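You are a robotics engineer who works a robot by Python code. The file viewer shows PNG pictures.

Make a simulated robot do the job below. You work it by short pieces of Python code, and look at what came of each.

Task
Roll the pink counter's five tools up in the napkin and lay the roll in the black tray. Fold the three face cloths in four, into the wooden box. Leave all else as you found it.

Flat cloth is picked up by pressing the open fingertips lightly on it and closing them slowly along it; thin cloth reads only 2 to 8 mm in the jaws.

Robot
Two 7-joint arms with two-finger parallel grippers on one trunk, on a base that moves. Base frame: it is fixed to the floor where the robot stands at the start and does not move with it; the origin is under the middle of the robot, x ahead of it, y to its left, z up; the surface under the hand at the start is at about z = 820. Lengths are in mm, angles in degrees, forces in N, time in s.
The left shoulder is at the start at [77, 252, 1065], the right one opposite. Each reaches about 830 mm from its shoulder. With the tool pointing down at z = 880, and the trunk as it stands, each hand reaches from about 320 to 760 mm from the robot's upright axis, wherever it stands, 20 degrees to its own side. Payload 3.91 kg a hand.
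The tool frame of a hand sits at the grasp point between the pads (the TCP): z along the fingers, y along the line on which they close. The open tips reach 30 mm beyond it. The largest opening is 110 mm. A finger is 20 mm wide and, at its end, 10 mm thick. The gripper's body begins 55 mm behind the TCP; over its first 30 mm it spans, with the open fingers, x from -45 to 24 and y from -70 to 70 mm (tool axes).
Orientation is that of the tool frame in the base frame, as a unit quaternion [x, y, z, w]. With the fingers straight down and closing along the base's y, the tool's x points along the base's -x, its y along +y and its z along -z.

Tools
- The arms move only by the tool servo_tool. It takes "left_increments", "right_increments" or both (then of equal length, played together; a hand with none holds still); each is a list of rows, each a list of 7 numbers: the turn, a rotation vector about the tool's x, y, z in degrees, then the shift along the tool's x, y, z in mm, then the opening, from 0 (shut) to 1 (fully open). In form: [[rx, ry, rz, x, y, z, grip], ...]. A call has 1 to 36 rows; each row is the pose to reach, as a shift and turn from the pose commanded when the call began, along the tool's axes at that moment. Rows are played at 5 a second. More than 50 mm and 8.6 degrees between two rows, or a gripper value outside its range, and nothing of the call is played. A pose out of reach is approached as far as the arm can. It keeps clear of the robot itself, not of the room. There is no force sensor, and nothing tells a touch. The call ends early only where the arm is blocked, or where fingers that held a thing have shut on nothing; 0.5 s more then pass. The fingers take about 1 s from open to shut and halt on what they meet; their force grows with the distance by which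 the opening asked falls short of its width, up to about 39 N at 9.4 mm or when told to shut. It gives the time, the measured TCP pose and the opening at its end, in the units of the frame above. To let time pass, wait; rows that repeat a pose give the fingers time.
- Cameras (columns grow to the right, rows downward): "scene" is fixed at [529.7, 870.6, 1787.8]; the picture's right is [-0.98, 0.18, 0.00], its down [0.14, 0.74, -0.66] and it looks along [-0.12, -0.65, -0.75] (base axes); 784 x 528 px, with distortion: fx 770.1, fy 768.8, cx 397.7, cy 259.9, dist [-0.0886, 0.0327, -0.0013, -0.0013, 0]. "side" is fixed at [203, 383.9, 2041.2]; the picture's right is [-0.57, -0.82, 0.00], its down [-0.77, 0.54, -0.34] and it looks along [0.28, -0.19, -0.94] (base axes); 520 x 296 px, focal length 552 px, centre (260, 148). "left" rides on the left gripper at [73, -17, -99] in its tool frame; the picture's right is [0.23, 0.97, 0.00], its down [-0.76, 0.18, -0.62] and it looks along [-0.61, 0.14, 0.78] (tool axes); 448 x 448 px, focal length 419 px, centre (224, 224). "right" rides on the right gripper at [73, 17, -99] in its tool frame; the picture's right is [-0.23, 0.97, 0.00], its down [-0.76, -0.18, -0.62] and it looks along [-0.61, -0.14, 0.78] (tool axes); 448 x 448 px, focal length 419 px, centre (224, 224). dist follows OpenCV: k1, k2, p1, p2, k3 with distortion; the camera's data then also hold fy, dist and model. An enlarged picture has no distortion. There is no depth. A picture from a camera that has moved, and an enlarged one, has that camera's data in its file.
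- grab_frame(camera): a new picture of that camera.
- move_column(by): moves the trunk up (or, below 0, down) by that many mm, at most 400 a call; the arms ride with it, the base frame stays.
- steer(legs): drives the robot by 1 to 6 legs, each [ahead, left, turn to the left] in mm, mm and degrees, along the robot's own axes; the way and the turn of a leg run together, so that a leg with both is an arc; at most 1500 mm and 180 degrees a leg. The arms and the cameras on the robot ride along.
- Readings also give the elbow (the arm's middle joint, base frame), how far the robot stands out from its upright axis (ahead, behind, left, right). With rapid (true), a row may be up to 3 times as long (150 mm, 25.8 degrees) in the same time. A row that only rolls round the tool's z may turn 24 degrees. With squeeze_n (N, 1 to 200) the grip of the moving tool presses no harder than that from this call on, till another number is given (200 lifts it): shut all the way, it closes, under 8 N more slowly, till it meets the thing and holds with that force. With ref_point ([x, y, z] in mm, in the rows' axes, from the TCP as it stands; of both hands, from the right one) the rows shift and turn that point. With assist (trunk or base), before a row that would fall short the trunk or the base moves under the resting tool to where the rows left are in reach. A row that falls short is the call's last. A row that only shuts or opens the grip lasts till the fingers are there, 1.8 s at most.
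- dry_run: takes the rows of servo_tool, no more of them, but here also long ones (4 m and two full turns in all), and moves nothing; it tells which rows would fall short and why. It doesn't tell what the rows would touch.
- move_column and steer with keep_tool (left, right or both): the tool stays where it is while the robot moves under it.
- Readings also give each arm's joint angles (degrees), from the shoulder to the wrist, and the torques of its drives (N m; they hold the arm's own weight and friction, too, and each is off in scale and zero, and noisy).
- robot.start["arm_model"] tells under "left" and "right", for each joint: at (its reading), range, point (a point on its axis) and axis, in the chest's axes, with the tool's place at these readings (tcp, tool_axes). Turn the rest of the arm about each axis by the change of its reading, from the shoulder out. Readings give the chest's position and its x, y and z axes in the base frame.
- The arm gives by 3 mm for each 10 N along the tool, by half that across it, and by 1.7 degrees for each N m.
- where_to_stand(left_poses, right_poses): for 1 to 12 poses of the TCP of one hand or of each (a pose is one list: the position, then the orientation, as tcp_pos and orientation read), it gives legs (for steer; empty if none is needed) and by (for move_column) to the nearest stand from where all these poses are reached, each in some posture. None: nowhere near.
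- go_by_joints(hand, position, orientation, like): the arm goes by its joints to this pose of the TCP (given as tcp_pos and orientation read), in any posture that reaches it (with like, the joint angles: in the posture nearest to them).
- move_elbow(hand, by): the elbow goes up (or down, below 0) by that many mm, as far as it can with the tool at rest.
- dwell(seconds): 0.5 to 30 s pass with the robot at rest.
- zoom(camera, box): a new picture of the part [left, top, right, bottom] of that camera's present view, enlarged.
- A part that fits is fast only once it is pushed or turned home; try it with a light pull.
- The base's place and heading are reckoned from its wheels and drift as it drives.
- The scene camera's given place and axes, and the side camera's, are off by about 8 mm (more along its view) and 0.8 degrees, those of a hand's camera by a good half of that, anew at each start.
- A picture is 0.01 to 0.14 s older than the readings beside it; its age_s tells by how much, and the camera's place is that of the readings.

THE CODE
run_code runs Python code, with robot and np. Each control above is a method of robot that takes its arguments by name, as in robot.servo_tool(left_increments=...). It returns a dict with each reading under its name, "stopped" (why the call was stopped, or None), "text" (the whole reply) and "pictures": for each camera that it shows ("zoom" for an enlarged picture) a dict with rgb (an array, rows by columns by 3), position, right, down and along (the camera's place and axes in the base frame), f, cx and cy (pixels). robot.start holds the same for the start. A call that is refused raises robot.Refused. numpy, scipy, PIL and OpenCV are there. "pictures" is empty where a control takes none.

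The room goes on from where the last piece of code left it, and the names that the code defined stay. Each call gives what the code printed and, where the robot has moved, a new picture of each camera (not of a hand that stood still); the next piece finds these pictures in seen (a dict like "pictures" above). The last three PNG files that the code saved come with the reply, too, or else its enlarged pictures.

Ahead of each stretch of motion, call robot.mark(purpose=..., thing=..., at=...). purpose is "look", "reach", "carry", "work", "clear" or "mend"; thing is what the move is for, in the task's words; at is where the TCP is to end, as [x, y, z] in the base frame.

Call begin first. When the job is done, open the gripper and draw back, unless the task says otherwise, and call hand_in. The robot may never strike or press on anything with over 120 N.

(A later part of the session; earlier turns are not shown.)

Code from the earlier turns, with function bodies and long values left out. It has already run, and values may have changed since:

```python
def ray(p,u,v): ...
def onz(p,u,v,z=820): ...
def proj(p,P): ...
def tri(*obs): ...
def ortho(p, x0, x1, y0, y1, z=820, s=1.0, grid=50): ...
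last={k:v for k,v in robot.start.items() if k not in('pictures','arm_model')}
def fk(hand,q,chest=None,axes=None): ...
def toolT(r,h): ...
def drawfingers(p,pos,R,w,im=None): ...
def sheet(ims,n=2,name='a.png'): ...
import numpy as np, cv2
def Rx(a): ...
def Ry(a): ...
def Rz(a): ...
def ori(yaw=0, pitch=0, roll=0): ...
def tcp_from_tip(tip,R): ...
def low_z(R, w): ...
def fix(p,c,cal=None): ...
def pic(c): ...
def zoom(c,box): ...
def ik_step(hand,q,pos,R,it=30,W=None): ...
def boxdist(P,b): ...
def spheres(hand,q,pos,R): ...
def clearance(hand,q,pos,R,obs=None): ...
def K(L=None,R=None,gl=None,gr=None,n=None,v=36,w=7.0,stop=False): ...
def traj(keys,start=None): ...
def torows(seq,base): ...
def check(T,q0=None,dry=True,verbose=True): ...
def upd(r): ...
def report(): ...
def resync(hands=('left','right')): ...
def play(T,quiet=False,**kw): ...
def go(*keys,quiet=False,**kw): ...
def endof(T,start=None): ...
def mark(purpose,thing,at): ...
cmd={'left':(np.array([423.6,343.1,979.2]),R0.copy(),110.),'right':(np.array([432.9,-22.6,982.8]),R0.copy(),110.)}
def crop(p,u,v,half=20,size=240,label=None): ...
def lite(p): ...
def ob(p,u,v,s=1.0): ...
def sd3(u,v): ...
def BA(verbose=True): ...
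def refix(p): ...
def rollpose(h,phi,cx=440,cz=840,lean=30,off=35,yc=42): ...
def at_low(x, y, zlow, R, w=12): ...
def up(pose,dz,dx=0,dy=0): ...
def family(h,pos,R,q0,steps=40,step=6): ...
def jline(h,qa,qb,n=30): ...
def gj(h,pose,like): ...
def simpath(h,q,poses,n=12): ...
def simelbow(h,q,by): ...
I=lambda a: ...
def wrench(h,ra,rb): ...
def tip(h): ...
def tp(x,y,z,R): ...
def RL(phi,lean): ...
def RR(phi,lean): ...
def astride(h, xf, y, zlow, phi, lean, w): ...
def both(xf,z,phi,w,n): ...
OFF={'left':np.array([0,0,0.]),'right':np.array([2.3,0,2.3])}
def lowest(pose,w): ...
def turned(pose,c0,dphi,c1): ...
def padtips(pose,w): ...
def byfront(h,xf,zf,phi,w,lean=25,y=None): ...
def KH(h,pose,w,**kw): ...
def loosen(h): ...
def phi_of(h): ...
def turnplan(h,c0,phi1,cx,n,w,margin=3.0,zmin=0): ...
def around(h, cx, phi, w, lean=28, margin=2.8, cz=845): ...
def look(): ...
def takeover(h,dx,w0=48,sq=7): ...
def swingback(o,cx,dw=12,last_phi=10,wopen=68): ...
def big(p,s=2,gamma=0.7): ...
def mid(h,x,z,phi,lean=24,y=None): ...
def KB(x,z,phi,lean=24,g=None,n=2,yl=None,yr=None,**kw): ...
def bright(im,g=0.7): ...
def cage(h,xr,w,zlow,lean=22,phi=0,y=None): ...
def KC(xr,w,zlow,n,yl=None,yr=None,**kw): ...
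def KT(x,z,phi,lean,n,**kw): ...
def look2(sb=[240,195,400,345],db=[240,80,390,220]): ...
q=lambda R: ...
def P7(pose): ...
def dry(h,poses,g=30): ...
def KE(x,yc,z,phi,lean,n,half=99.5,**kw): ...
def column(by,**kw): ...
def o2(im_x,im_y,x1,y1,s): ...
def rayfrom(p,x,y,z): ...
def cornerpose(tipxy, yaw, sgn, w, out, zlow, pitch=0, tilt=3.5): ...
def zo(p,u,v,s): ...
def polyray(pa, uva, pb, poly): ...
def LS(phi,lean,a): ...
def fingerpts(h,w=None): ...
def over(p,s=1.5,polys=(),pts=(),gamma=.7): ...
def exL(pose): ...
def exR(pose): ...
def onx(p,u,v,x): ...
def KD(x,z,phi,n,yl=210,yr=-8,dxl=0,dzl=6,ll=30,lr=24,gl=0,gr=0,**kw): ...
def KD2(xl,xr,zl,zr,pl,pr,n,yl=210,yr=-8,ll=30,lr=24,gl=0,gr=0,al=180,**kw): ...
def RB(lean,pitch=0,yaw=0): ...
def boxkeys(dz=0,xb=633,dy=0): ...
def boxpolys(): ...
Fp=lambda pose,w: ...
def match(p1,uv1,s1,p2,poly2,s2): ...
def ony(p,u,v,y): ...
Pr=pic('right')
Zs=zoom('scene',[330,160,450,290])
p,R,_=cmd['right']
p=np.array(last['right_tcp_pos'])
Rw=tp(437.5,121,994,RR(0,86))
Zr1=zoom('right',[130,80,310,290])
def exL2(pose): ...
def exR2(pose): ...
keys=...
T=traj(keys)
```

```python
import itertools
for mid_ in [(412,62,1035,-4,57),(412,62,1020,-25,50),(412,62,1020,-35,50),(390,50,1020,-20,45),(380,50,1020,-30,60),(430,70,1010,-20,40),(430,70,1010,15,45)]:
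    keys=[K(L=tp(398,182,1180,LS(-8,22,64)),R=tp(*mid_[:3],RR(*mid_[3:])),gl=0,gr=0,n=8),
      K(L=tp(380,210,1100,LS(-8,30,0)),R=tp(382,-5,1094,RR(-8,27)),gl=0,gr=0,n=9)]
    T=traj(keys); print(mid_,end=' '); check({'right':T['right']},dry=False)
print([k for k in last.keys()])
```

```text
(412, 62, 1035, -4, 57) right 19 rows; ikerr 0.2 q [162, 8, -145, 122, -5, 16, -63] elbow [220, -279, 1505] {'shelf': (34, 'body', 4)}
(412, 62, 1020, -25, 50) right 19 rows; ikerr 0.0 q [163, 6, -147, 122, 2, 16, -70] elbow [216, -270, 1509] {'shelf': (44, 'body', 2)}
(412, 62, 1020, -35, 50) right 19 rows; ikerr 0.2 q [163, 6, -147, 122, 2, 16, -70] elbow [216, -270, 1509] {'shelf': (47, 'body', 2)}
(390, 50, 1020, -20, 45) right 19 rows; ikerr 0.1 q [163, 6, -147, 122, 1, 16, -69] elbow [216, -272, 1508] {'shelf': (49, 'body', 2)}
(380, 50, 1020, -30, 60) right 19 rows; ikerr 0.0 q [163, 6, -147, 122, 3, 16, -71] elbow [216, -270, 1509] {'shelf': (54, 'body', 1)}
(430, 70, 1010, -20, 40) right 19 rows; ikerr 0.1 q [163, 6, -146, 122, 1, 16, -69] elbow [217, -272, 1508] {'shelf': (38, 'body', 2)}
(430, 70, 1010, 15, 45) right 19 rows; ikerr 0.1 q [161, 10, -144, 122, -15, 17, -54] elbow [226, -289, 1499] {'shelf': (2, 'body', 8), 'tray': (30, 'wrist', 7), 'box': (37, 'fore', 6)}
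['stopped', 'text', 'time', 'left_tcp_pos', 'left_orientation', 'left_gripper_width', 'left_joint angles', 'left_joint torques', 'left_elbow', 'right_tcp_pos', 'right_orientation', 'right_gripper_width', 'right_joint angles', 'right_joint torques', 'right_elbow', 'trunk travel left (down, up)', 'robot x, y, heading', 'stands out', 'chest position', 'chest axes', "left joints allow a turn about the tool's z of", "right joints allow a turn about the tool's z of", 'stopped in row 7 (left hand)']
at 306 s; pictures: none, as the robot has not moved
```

```python
keys=[K(L=tp(398,182,1180,LS(-8,22,64)),R=tp(412,62,1035,RR(-4,57)),gl=0,gr=0,n=8),
      K(L=tp(380,210,1100,LS(-8,30,0)),R=tp(382,-5,1094,RR(-8,27)),gl=0,gr=0,n=9)]
T=traj(keys)
for q0 in ([54,31,-65,103,-60,30,-71],[65,28,-78,93,-35,25,-92],[70,27,-85,91,-20,24,-103]):
    try:
        check({'right':[cmd['right']]*2},q0={'right':np.array(q0,float)},dry=False)
        check({'right':T['right']},q0={'right':np.array(q0,float)},dry=False)
    except Exception as ex: print(ex)
```

```text
right 2 rows; ikerr 0.0 q [56, 21, -63, 90, -58, 34, -76] elbow [251, -344, 1007] {'shelf': (47, 'cam', 1)}
right 19 rows; ikerr 0.1 q [114, 34, -91, 122, -87, 62, -2] elbow [314, -411, 1287] {'shelf': (34, 'body', 4)}
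right 2 rows; ikerr 0.0 q [66, 24, -78, 90, -34, 26, -91] elbow [280, -361, 1048] {'shelf': (47, 'cam', 1)}
right 19 rows; ikerr 0.1 q [157, 14, -139, 122, -37, 19, -35] elbow [240, -315, 1483] {'shelf': (34, 'body', 4)}
right 2 rows; ikerr 0.0 q [71, 25, -85, 90, -20, 24, -102] elbow [293, -365, 1070] {'shelf': (47, 'cam', 1)}
right 19 rows; ikerr 0.1 q [160, 10, -143, 122, -18, 17, -52] elbow [227, -292, 1498] {'shelf': (34, 'body', 4)}
at 306 s; pictures: none, as the robot has not moved
```

```python
mark('work','yellow face cloth, spread',T['right'][-1][0])
r=robot.move_elbow(hand='right',by=-90); upd(r); report(); print(r['text'][:200])
p_,R_,g_=cmd['right']; print(np.array(last['right_tcp_pos'])-p_)
T=traj(keys); check(T)
```

```text
left tcp [ 393.8  145.1 1233.6] err [-0.2 -0.2  0. ] rot [-0.3  0.1  0.1] w 2.7 q [107, 42, -60, 116, 103, -100, 112] elb [289, 456, 1264]
right tcp [437.9  90.8 994.3] err [ 0.4 -0.3 -1.8] rot [-0.1  0.2  0.1] w 2.4 q [56, 20, -62, 90, -58, 35, -76] elb [250, -343, 1005]
t 307.4 chest [6.2, 0.2, 1239.2] stopped None
time: 307.4
left_tcp_pos: [393.8, 145.1, 1233.6]
left_orientation: [-0.289, 0.944, -0.155, 0.023]
left_gripper_width: 2.7
left_joint angles: [106.7, 42.0, -59.8, 116.0, 103.2, -100.1, 111.5]
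left_join
[ 0.4 -0.3 -1.8]
left 19 rows; ikerr 0.2 q [75, 65, -46, 127, 101, -82, -33] elbow [175, 546, 1177] {}
right 19 rows; ikerr 0.1 q [113, 34, -90, 122, -88, 63, -2] elbow [316, -411, 1281] {'shelf': (34, 'body', 4)}
dry: every row is in reach
at 308 s; pictures: scene, right, side
```

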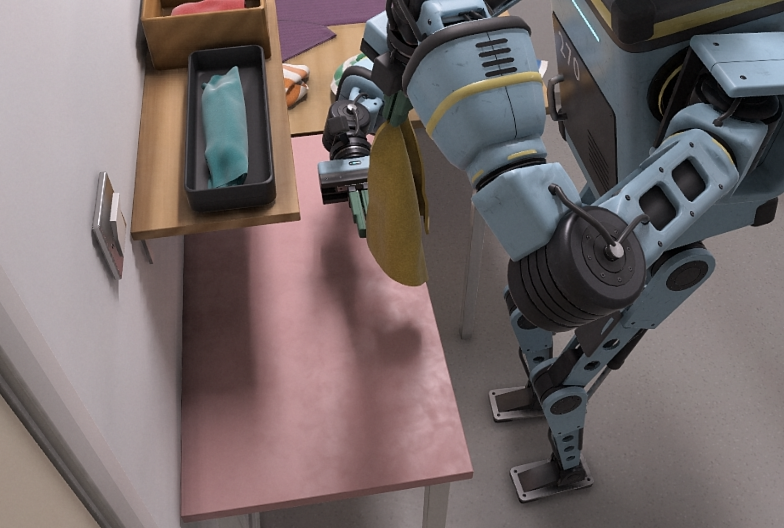

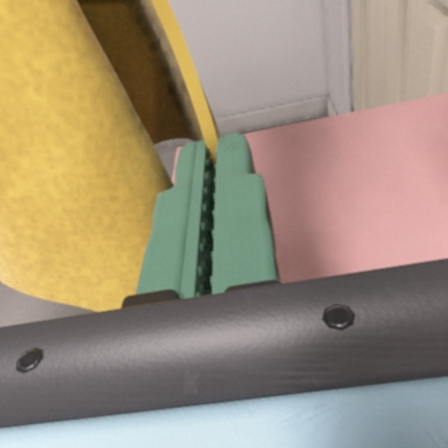

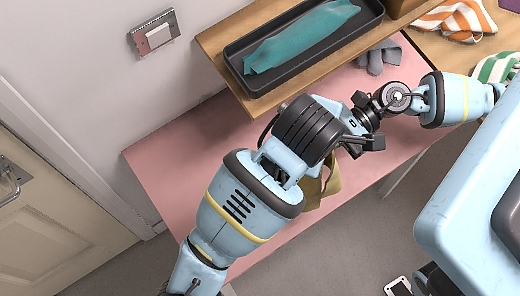

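```python
keys=[K(L=tp(390,184,1180,LS(-6,22,64)),R=tp(404,60,1035,RR(-4,57)),gl=0,gr=0,n=8),
      K(L=tp(345,210,1098,LS(-3,30,0)),R=tp(347,-6,1094,RR(-3,27)),gl=0,gr=0,n=9)]
T=traj(keys); check(T)
mark('work','yellow face cloth, spread',T['right'][-1][0]); play(T)
Zs=zoom('scene',[300,90,530,350]);Zd=zoom('side',[260,100,420,240]);Pr=pic('right');Pl=pic('left')
big(Zs,1.5).save('a.png');big(Zd,2).save('b.png');sheet([big(Pl,1.4),big(Pr,1.4)],2,'c.png')
```

```text
left 19 rows; ikerr 0.2 q [73, 68, -44, 131, 106, -83, -30] elbow [163, 552, 1179] {}
right 19 rows; ikerr 0.2 q [113, 34, -89, 125, -84, 64, 1] elbow [314, -414, 1281] {'shelf': (37, 'body', 4)}
dry: every row is in reach
left tcp [ 342.5  224.2 1123.6] err [-1.1 -0.8 -0.3] rot [-0.2  0.1  0.3] w 2.7 q [74, 68, -45, 131, 106, -82, -30] elb [161, 553, 1181]
right tcp [ 345.8  -19.5 1118.6] err [ 0.2  0.1 -2.1] rot [-0.2 -0.2 -0. ] w 2.4 q [112, 34, -89, 125, -85, 64, 2] elb [315, -412, 1280]
t 311.8 chest [6.2, -0.0, 1239.2] stopped None
at 312 s; pictures: scene, right, left, side, a.png, b.png, c.png
```

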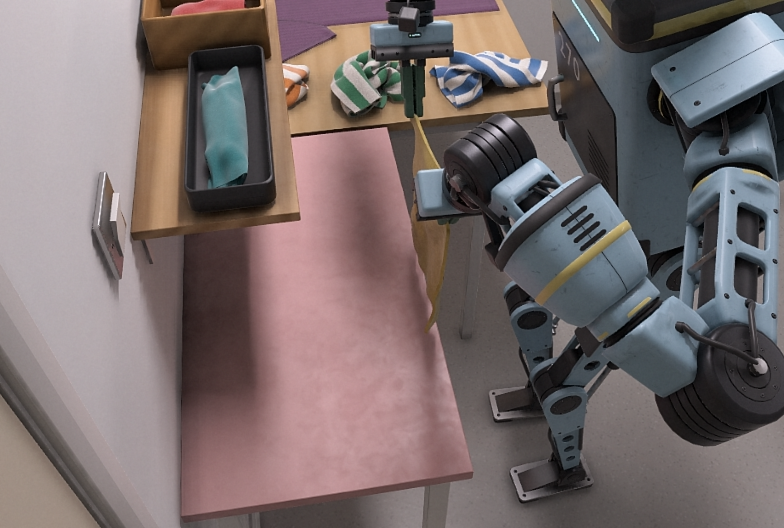

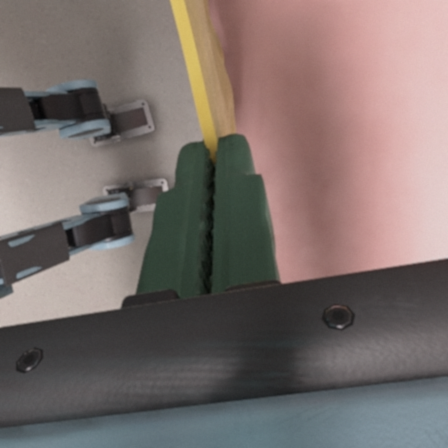

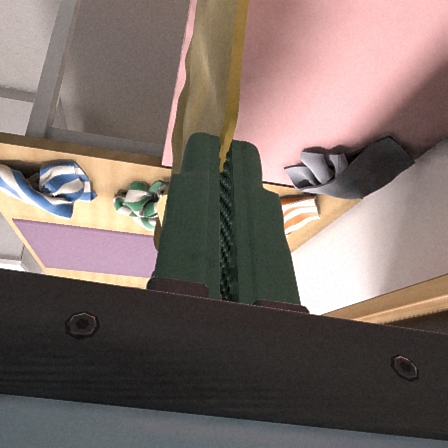

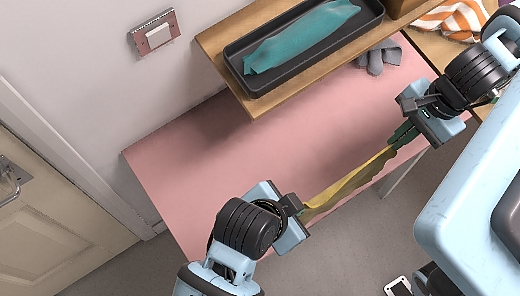

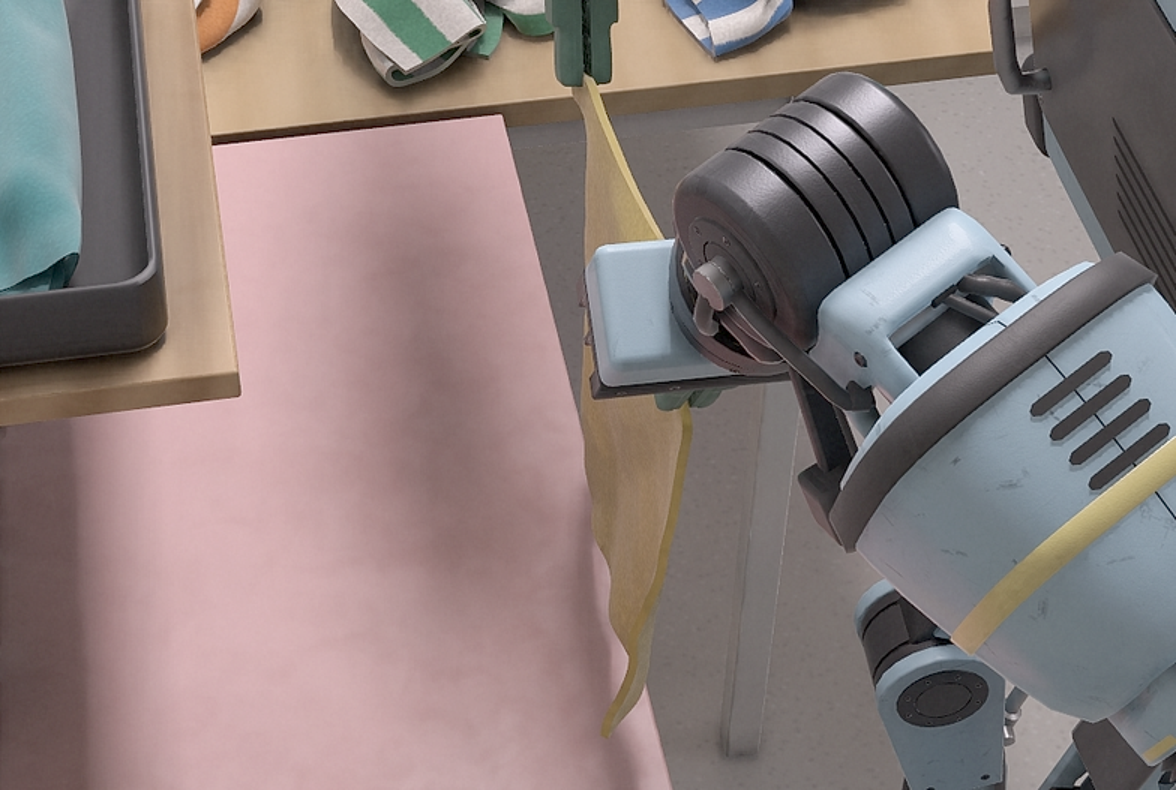

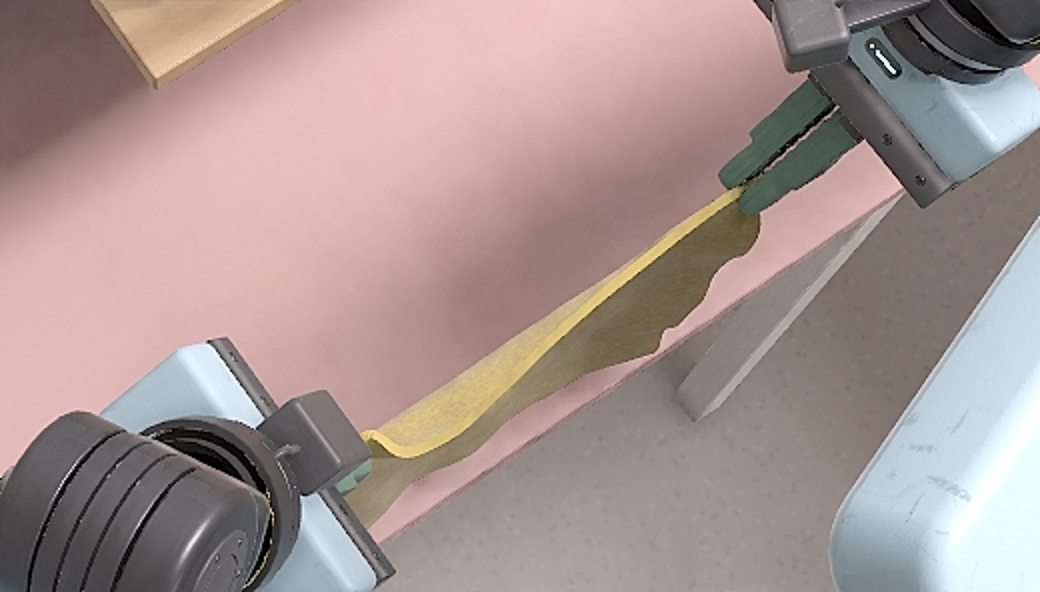

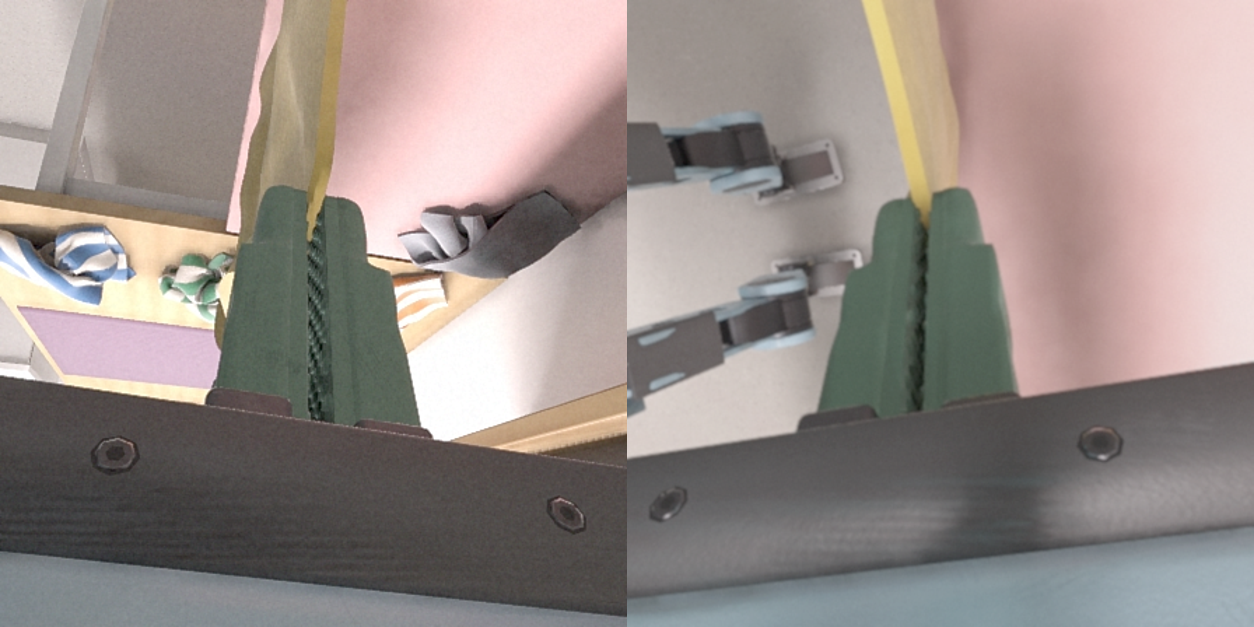

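```python
def KY(xl,xr,zl,zr,pl,pr,n,yl=217,yr=-12,ll=30,lr=27,gl=0,gr=0,**kw): return KD2(xl,xr,zl,zr,pl,pr,n,yl=yl,yr=yr,ll=ll,lr=lr,gl=gl,gr=gr,al=0,**kw)
keys=[KY(316,318,1075,1071,-1,-1,3,yl=215,yr=-10),KY(303,308,1038,1034,0,0,3),KY(341,345,1026,1022,-6,-6,3),KY(436,438,1012,1008,-21,-21,5),KY(510,512,940,936,-34,-34,6)]
T=traj(keys); check(T)
keys2=[KY(476,474,942,936,-34,-32,3),KY(428,424,912,908,-34,-30,4),KY(393,389,872,870,-35,-29,3),KY(376,372,838,837,-35,-28,3)]
check(traj(keys+keys2))
```

```text
left 20 rows; ikerr 0.2 q [55, 59, -54, 112, 67, -47, -55] elbow [167, 525, 1103] {}
right 20 rows; ikerr 0.1 q [95, 31, -103, 108, -138, 46, -1] elbow [321, -398, 1181] {'shelf': (19, 'body', 17), 'tray': (52, 'body', 16)}
dry: every row is in reach
left 33 rows; ikerr 0.2 q [30, 68, -56, 125, 35, -30, -35] elbow [82, 552, 1098] {'counter': (52, 'cam', 32)}
right 33 rows; ikerr 0.1 q [77, 33, -105, 121, -160, 55, 12] elbow [285, -409, 1094] {'shelf': (18, 'body', 16), 'counter': (56, 'body', 32), 'tray': (51, 'body', 16)}
dry: every row is in reach
at 315 s; pictures: scene, side
```

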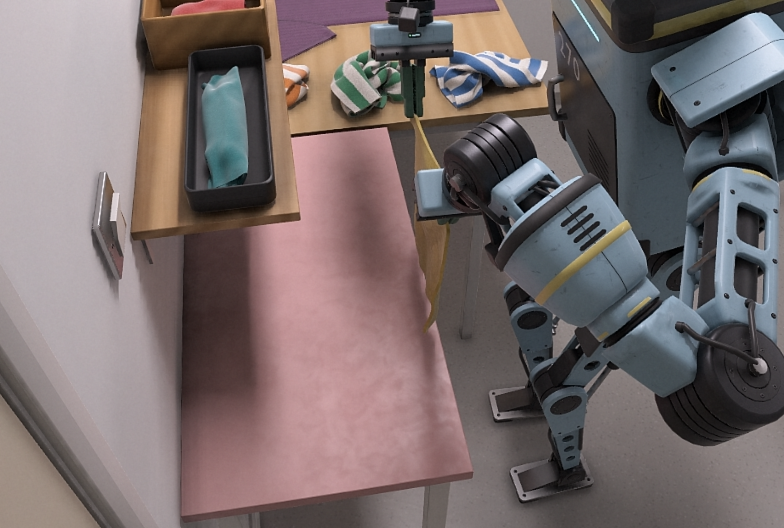

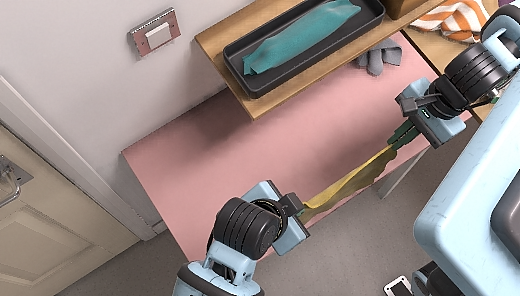

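```python
keys=[KY(314,317,1080,1076,-1,-1,3,yl=215,yr=-10),KY(300,308,1038,1034,0,0,3),KY(340,345,1026,1022,-7,-7,3),KY(436,438,1012,1008,-23,-23,5),KY(510,512,940,936,-35,-35,6)]
T=traj(keys); check(T,dry=False)
mark('work','yellow face cloth, first fold',T['left'][-1][0])
play(T)
Zs=zoom('scene',[260,190,480,370]);Zd=zoom('side',[225,75,400,240]);Pr=pic('right');Pl=pic('left')
big(Zs,1.5).save('a.png');ortho(Zd,320,560,-80,280,823,3).save('b.png');sheet([big(Pl,1.4),big(Pr,1.4)],2,'c.png')
```

```text
left 20 rows; ikerr 0.1 q [55, 59, -54, 112, 66, -46, -54] elbow [165, 526, 1103] {}
right 20 rows; ikerr 0.2 q [95, 31, -103, 108, -140, 46, 0] elbow [321, -398, 1180] {'shelf': (21, 'body', 17), 'tray': (54, 'body', 16)}
left tcp [494.5 231.6 961.3] err [-0.6 -0.4  0. ] rot [-0. -0.  0.] w 2.7 q [55, 59, -54, 112, 66, -46, -54] elb [164, 526, 1103]
right tcp [499.4 -25.5 958.2] err [ 0.4  0.1 -2. ] rot [-0.  -0.   0.1] w 2.4 q [94, 31, -103, 108, -140, 46, -1] elb [320, -398, 1178]
t 319.1 chest [5.8, -0.2, 1239.6] stopped None
at 319 s; pictures: scene, right, left, side, a.png, b.png, c.png
```

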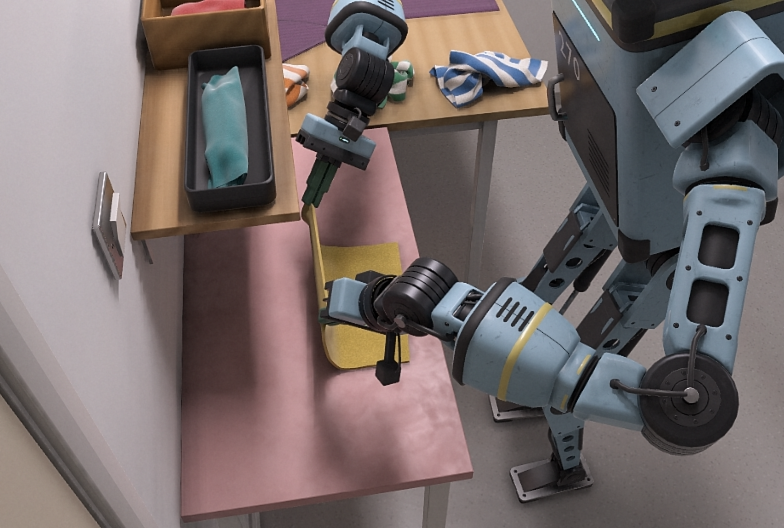

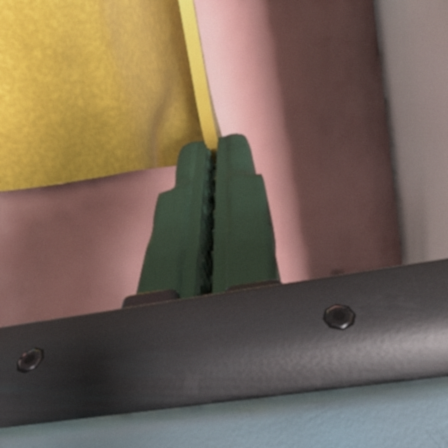

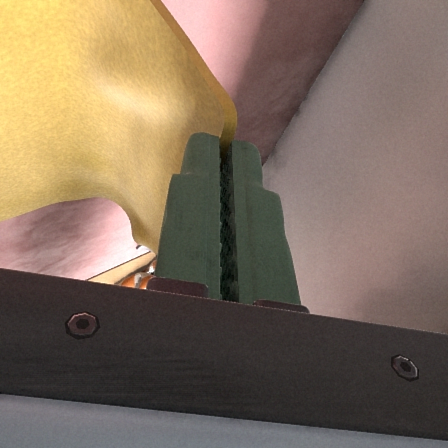

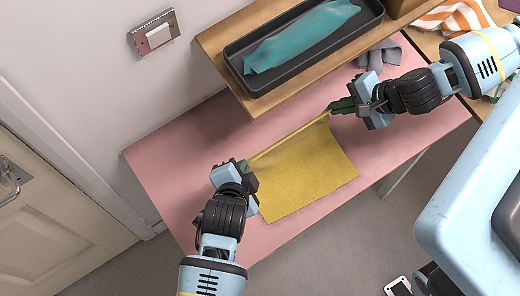

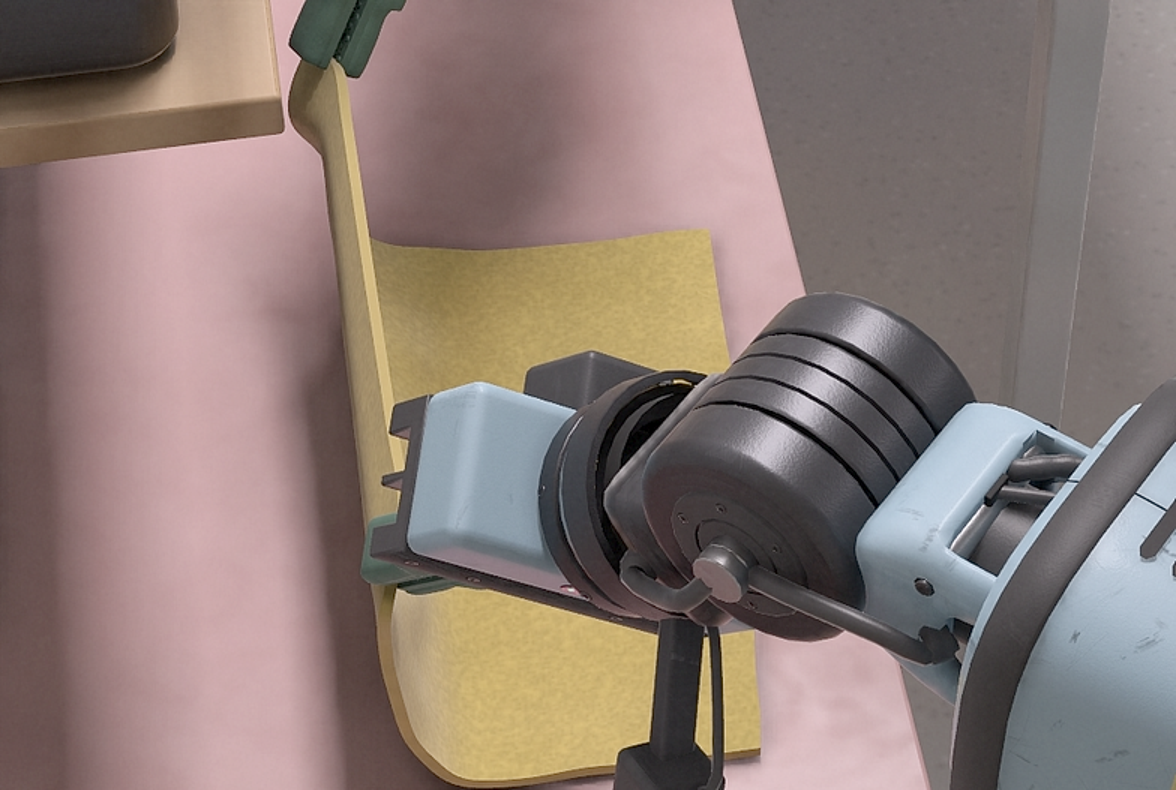

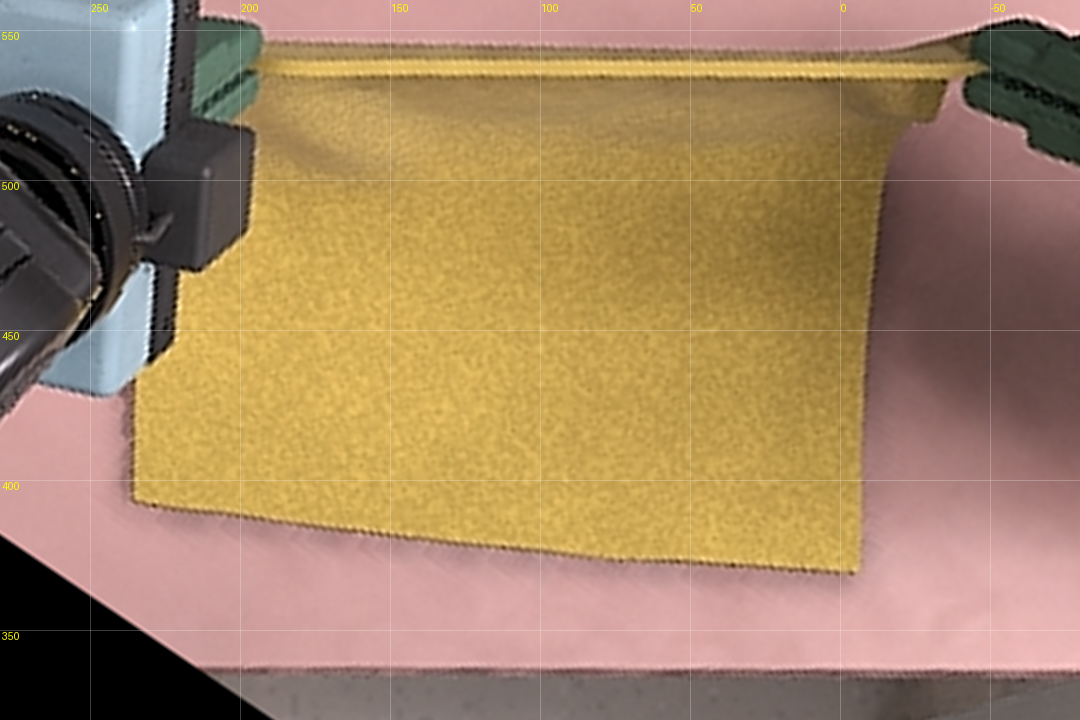

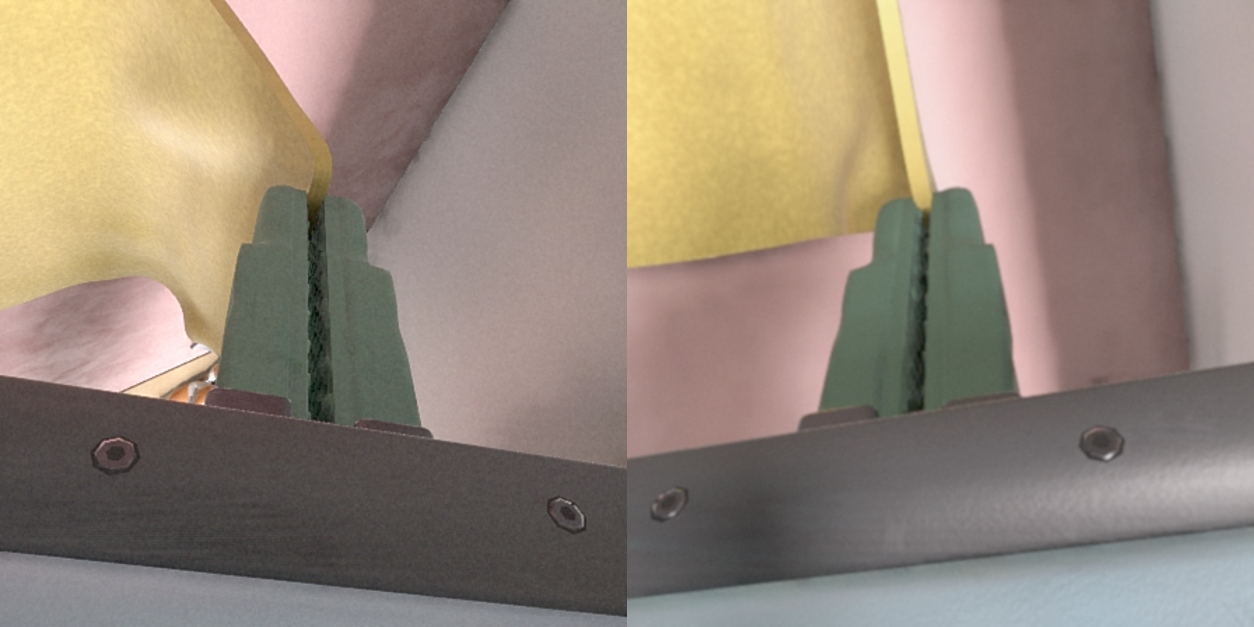

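```python
def KF(pl_,pr_,phl,phr,yaw,n,al=0,ll=30,lr=27,gl=0,gr=0,**kw):
    return K(L=tp(*pl_,Rz(yaw)@LS(phl,ll,al)),R=tp(*(np.array(pr_)+OFF['right']),Rz(yaw)@RR(phr,lr)),gl=gl,gr=gr,n=n,**kw)
keys=[KF((492,217,928),(476,-9.5,926),-35,-33,-4,3),KF((449,221.5,905),(428,-4.5,903),-35,-31,-5.5,4),KF((418,225,870),(396,-1,868),-35,-29,-5.7,3),KF((402,226.4,837),(380,0.6,836),-35,-28,-5.7,3)]
T=traj(keys); check(T)
print([round(np.linalg.norm(a[0]+30*a[1][:,2]-b[0]-30*b[1][:,2]+OFF['right']),1) for a,b in zip(T['left'],T['right'])])
mark('work','yellow face cloth, first fold',T['left'][-1][0])
play(T)
Zs=zoom('scene',[270,210,470,390]);Zd=zoom('side',[225,85,395,245]);Pr=pic('right');Pl=pic('left')
big(Zs,1.5).save('a.png');ortho(Zd,320,560,-80,280,826,3).save('b.png');sheet([big(Pl,1.4),big(Pr,1.4)],2,'c.png')
```

```text
left 13 rows; ikerr 0.2 q [37, 68, -59, 118, 56, -28, -57] elbow [99, 550, 1102] {'counter': (35, 'body', 12)}
right 13 rows; ikerr 0.1 q [77, 29, -106, 119, -161, 60, 19] elbow [294, -388, 1090] {'shelf': (31, 'body', 0), 'counter': (55, 'body', 12)}
dry: every row is in reach
[np.float64(228.4), np.float64(227.6), np.float64(227.1), np.float64(226.9), np.float64(226.9), np.float64(226.9), np.float64(227.0), np.float64(227.0), np.float64(227.1), np.float64(227.1), np.float64(227.0), np.float64(226.9), np.float64(226.9)]
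left tcp [387.7 242.2 858.4] err [-1.  -0.6  0.1] rot [-0.1  0.1  0.4] w 2.7 q [36, 68, -59, 118, 56, -28, -56] elb [98, 550, 1101]
right tcp [369.5 -11.8 860.5] err [ 1.  -0.1 -1.4] rot [ 0.1 -0.4  0.1] w 2.4 q [77, 29, -106, 119, -162, 60, 20] elb [294, -388, 1090]
t 322.3 chest [6.0, -0.2, 1239.6] stopped None
at 322 s; pictures: scene, right, left, side, a.png, b.png, c.png
```

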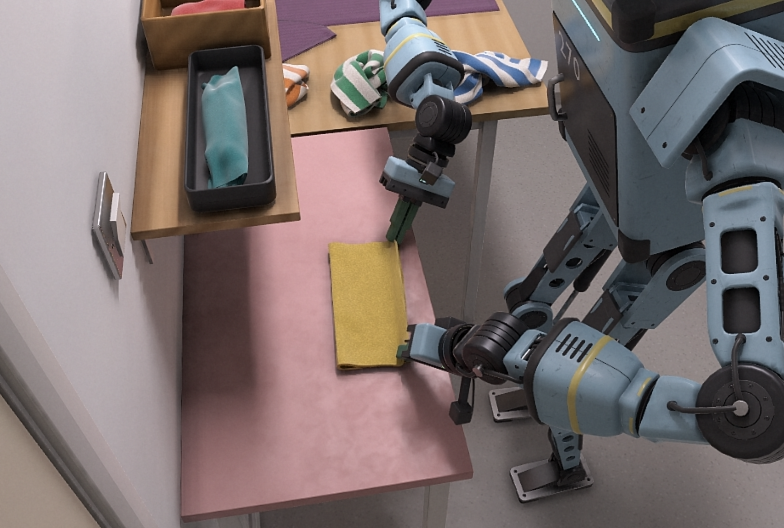

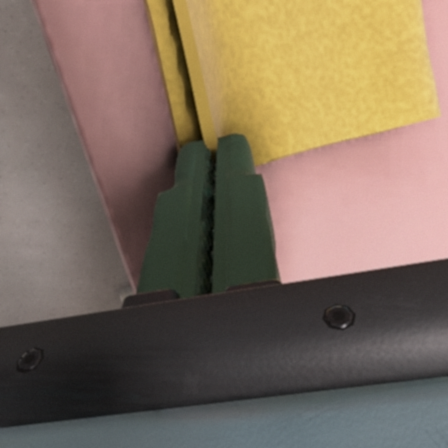

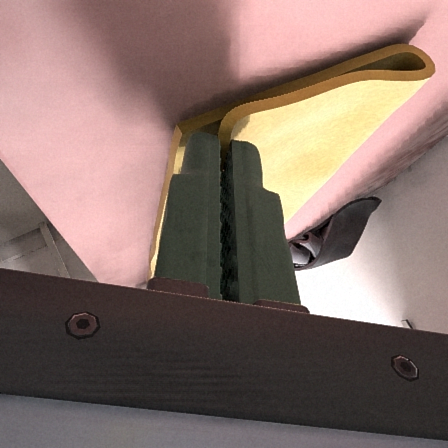

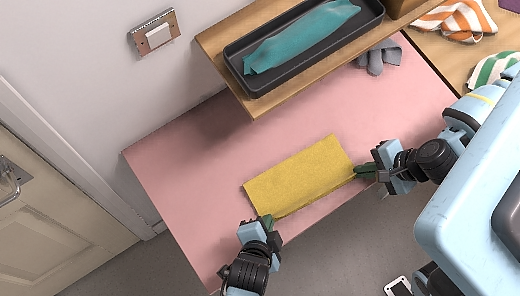

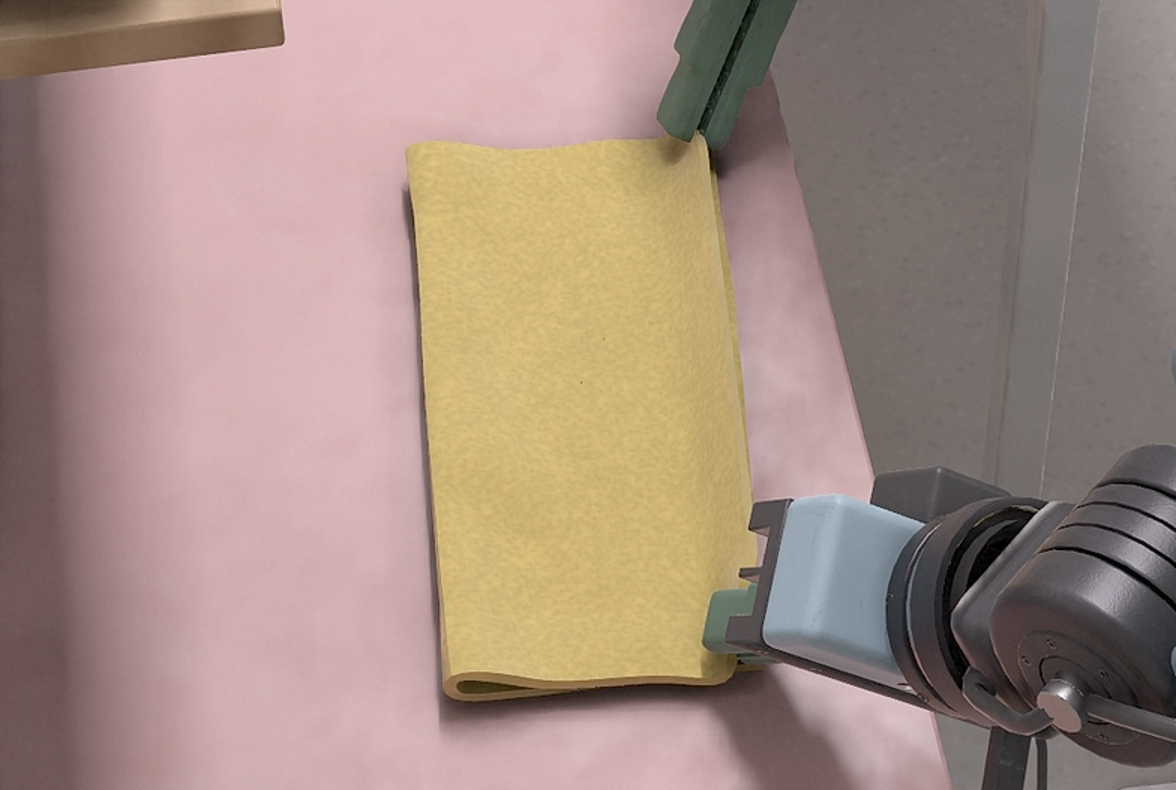

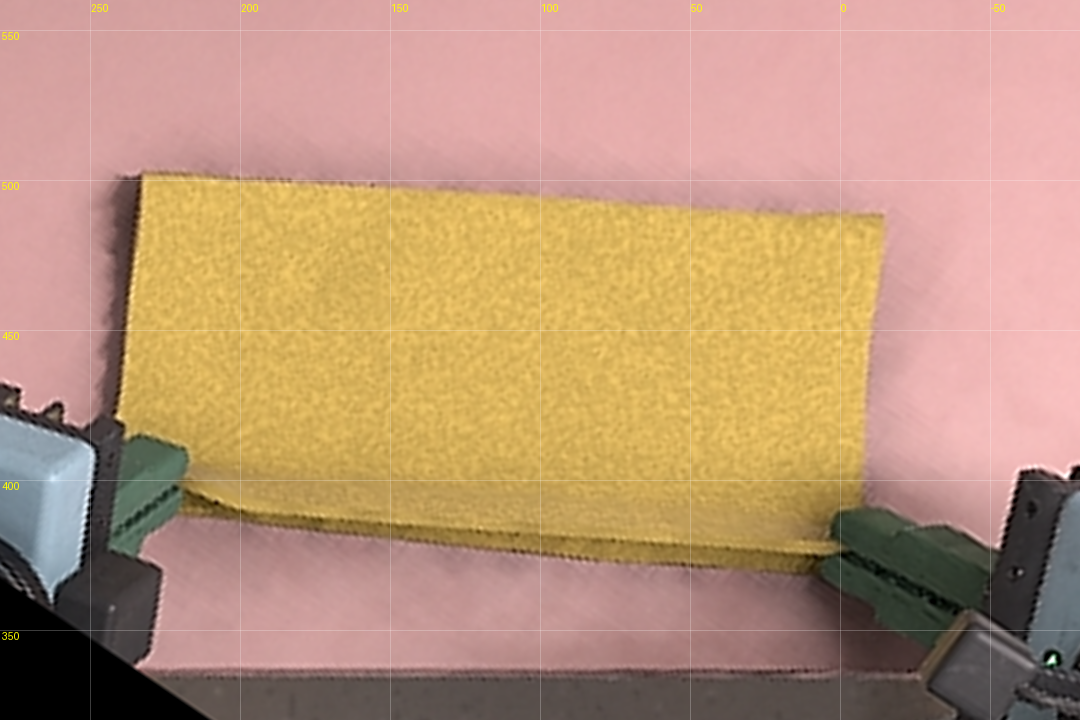

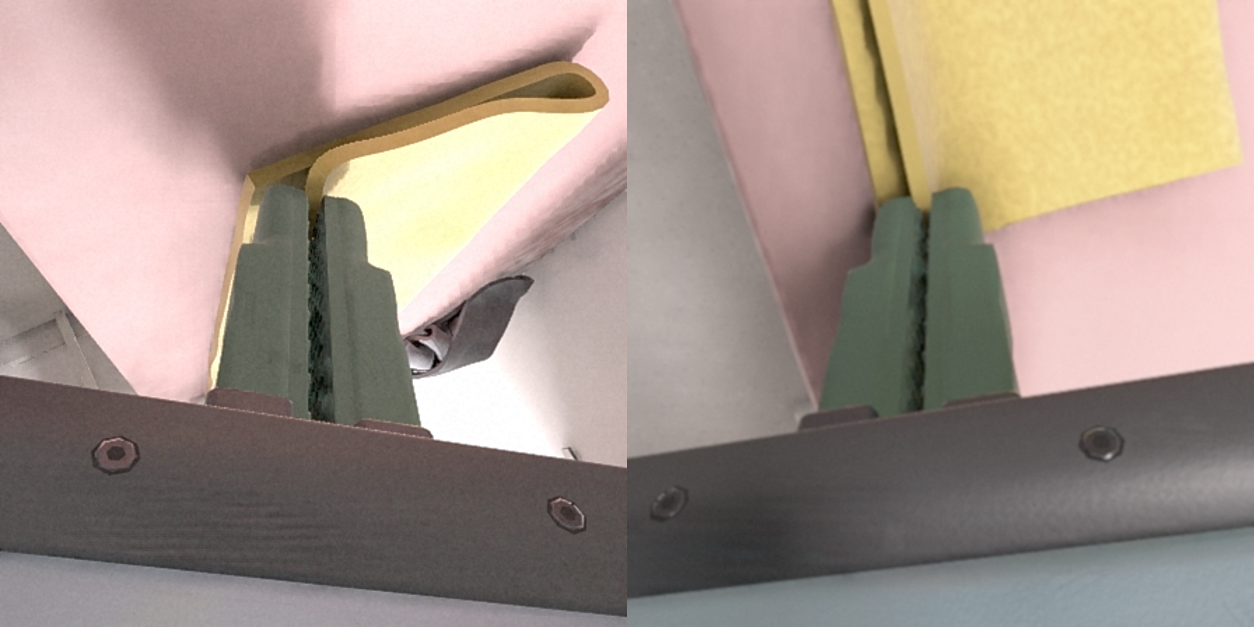

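```python
loosen('left');loosen('right')
Rp=ori(-3.8,0)
mark('clear','yellow face cloth',tp(372,-28,856,RR(-27,27))[0])
play(traj([KF((402,226.4,839),(380,0.6,838),-35,-28,-5.7,2,gl=14,gr=14),KF((396,256,857),(370,-27,856),-33,-27,-5.7,2,gl=18,gr=18)]),quiet=True)
mark('reach','yellow face cloth, middle of the strip',tp(439,113,862,Rp)[0])
T=traj([K(L=tp(398,310,910,LS(-20,38,0)),R=tp(402,28,885,ori(-50,8)),gl=30,gr=36,n=7),
       K(L=tp(400,340,950,LS(-10,45,0)),R=tp(439,113,862,Rp),gl=40,gr=46,n=7)])
check(T,dry=False); play(T)
Zs=zoom('scene',[270,210,470,390]);Zd=zoom('side',[225,85,395,245]);Pr=pic('right')
big(Zs,1.5).save('a.png');ortho(Zd,320,560,-80,280,828,3).save('b.png')
```

```text
left 16 rows; ikerr 0.1 q [48, 80, -51, 103, 125, -58, -92] elbow [85, 576, 1181] {}
right 16 rows; ikerr 0.1 q [94, -10, -106, 65, -92, 73, -100] elbow [342, -165, 1174] {'shelf': (36, 'wrist', 15)}
left tcp [395.2 360.7 971. ] err [-1.1 -0.5  0.1] rot [0.1 0.  0.5] w 38.8 q [47, 81, -50, 104, 124, -58, -91] elb [84, 577, 1181]
right tcp [439.5 112.  890.3] err [ 0.5 -1.  -1.7] rot [ 0.1 -0.1 -0.1] w 45.9 q [93, -10, -105, 65, -94, 73, -100] elb [342, -167, 1170]
t 327.8 chest [5.6, -0.1, 1239.6] stopped None
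at 328 s; pictures: scene, right, left, side, a.png, b.png
```

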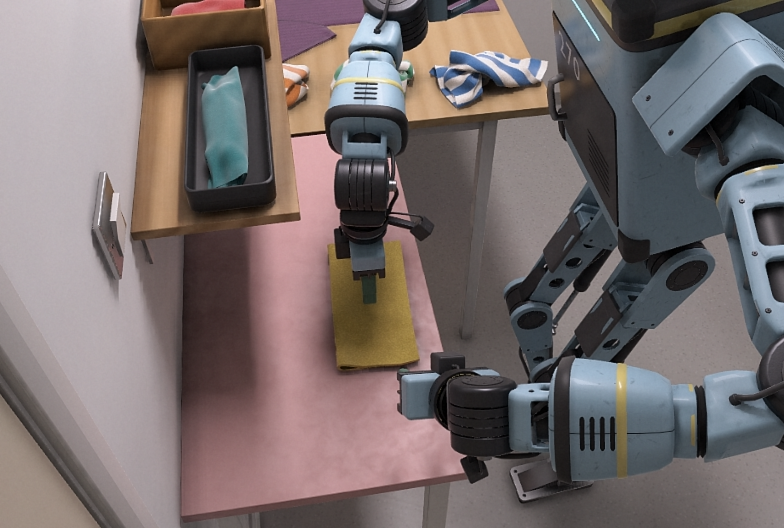

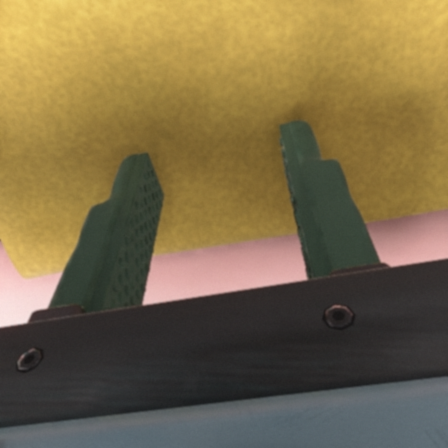

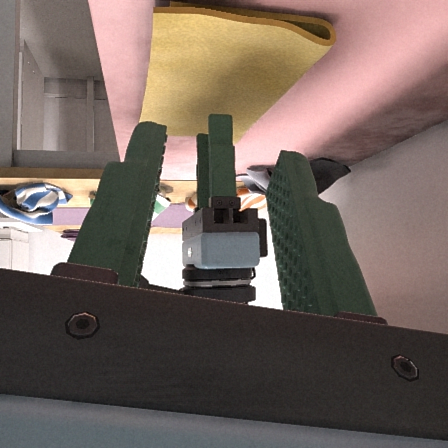

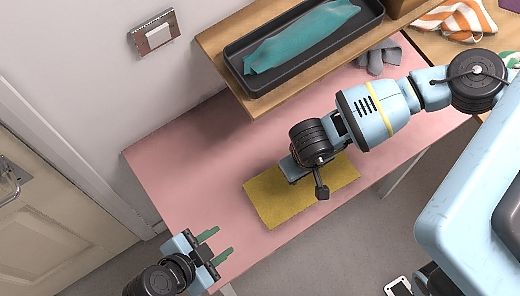

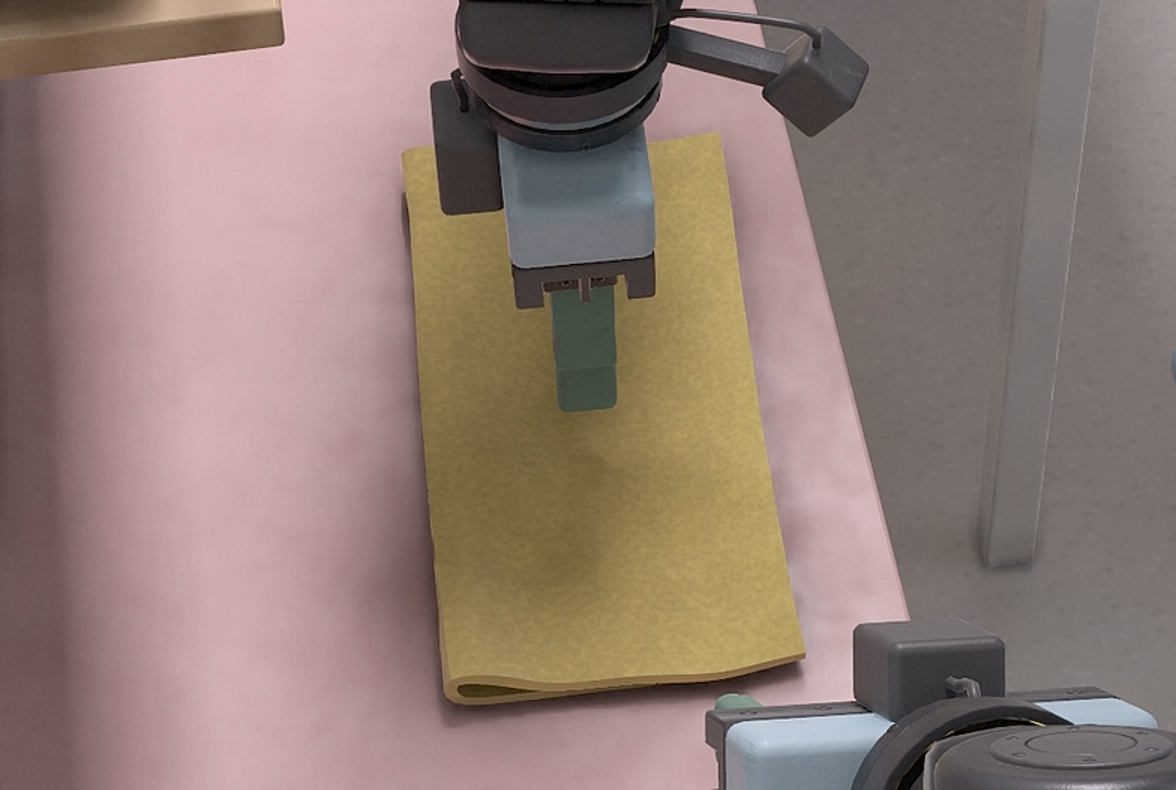

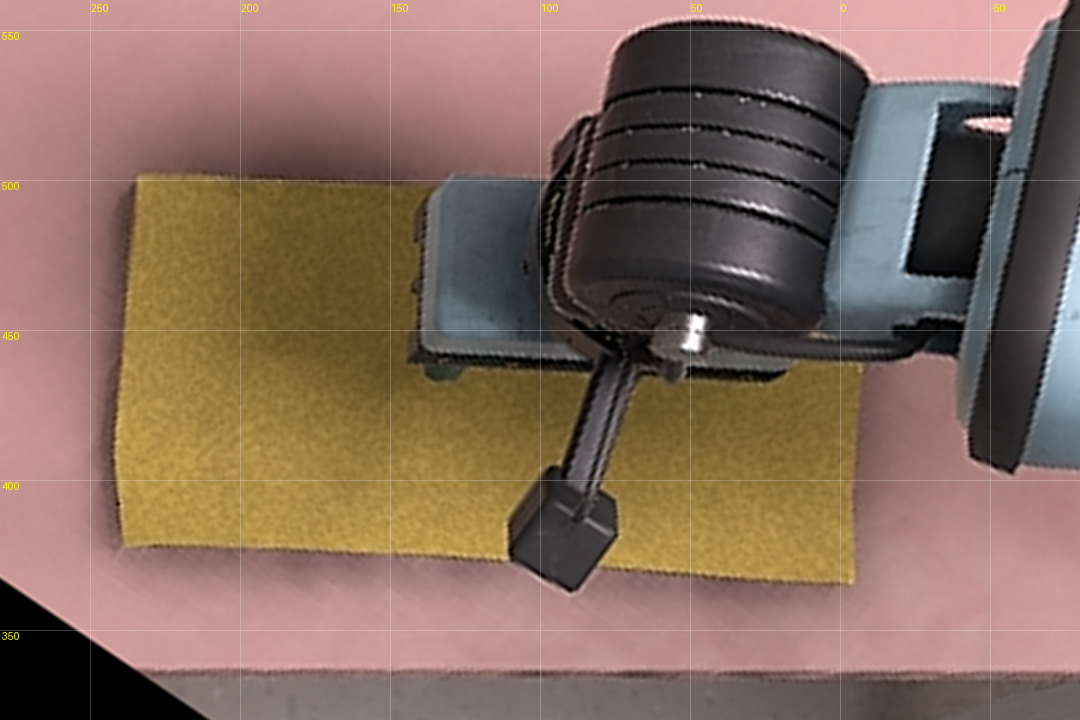

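```python
Rp=ori(-3.3,0)
P0=tp(436,121,827,Rp)
mark('reach','yellow face cloth, middle of the strip',P0[0])
play(traj([K(R=up(P0,8),gr=48,n=2),K(R=P0,gr=48,n=2,stop=True),K(R=P0,gr=8,n=9),K(R=P0,gr=0,n=2)]),squeeze_n=30)
Zs=zoom('scene',[290,230,450,380]);Pr=pic('right');Pl=pic('left')
big(Zs,1.5).save('a.png');sheet([big(zoom('left',[100,0,360,200]),1.6),big(Pr,1.6)],2,'b.png')
```

```text
left tcp [394.4 360.8 970.6] err [-1.9 -0.4 -0.3] rot [0.1 0.  0.5] w 38.8 q [47, 81, -50, 104, 124, -58, -91] elb [84, 577, 1181]
right tcp [437.2 120.8 859.8] err [ 1.2 -0.2  2.8] rot [-0.  -0.5 -0. ] w 6.1 q [90, -13, -107, 60, -95, 71, -102] elb [332, -151, 1151]
t 331.2 chest [5.0, -0.3, 1239.6] stopped None
at 331 s; pictures: scene, right, side, a.png, b.png
```

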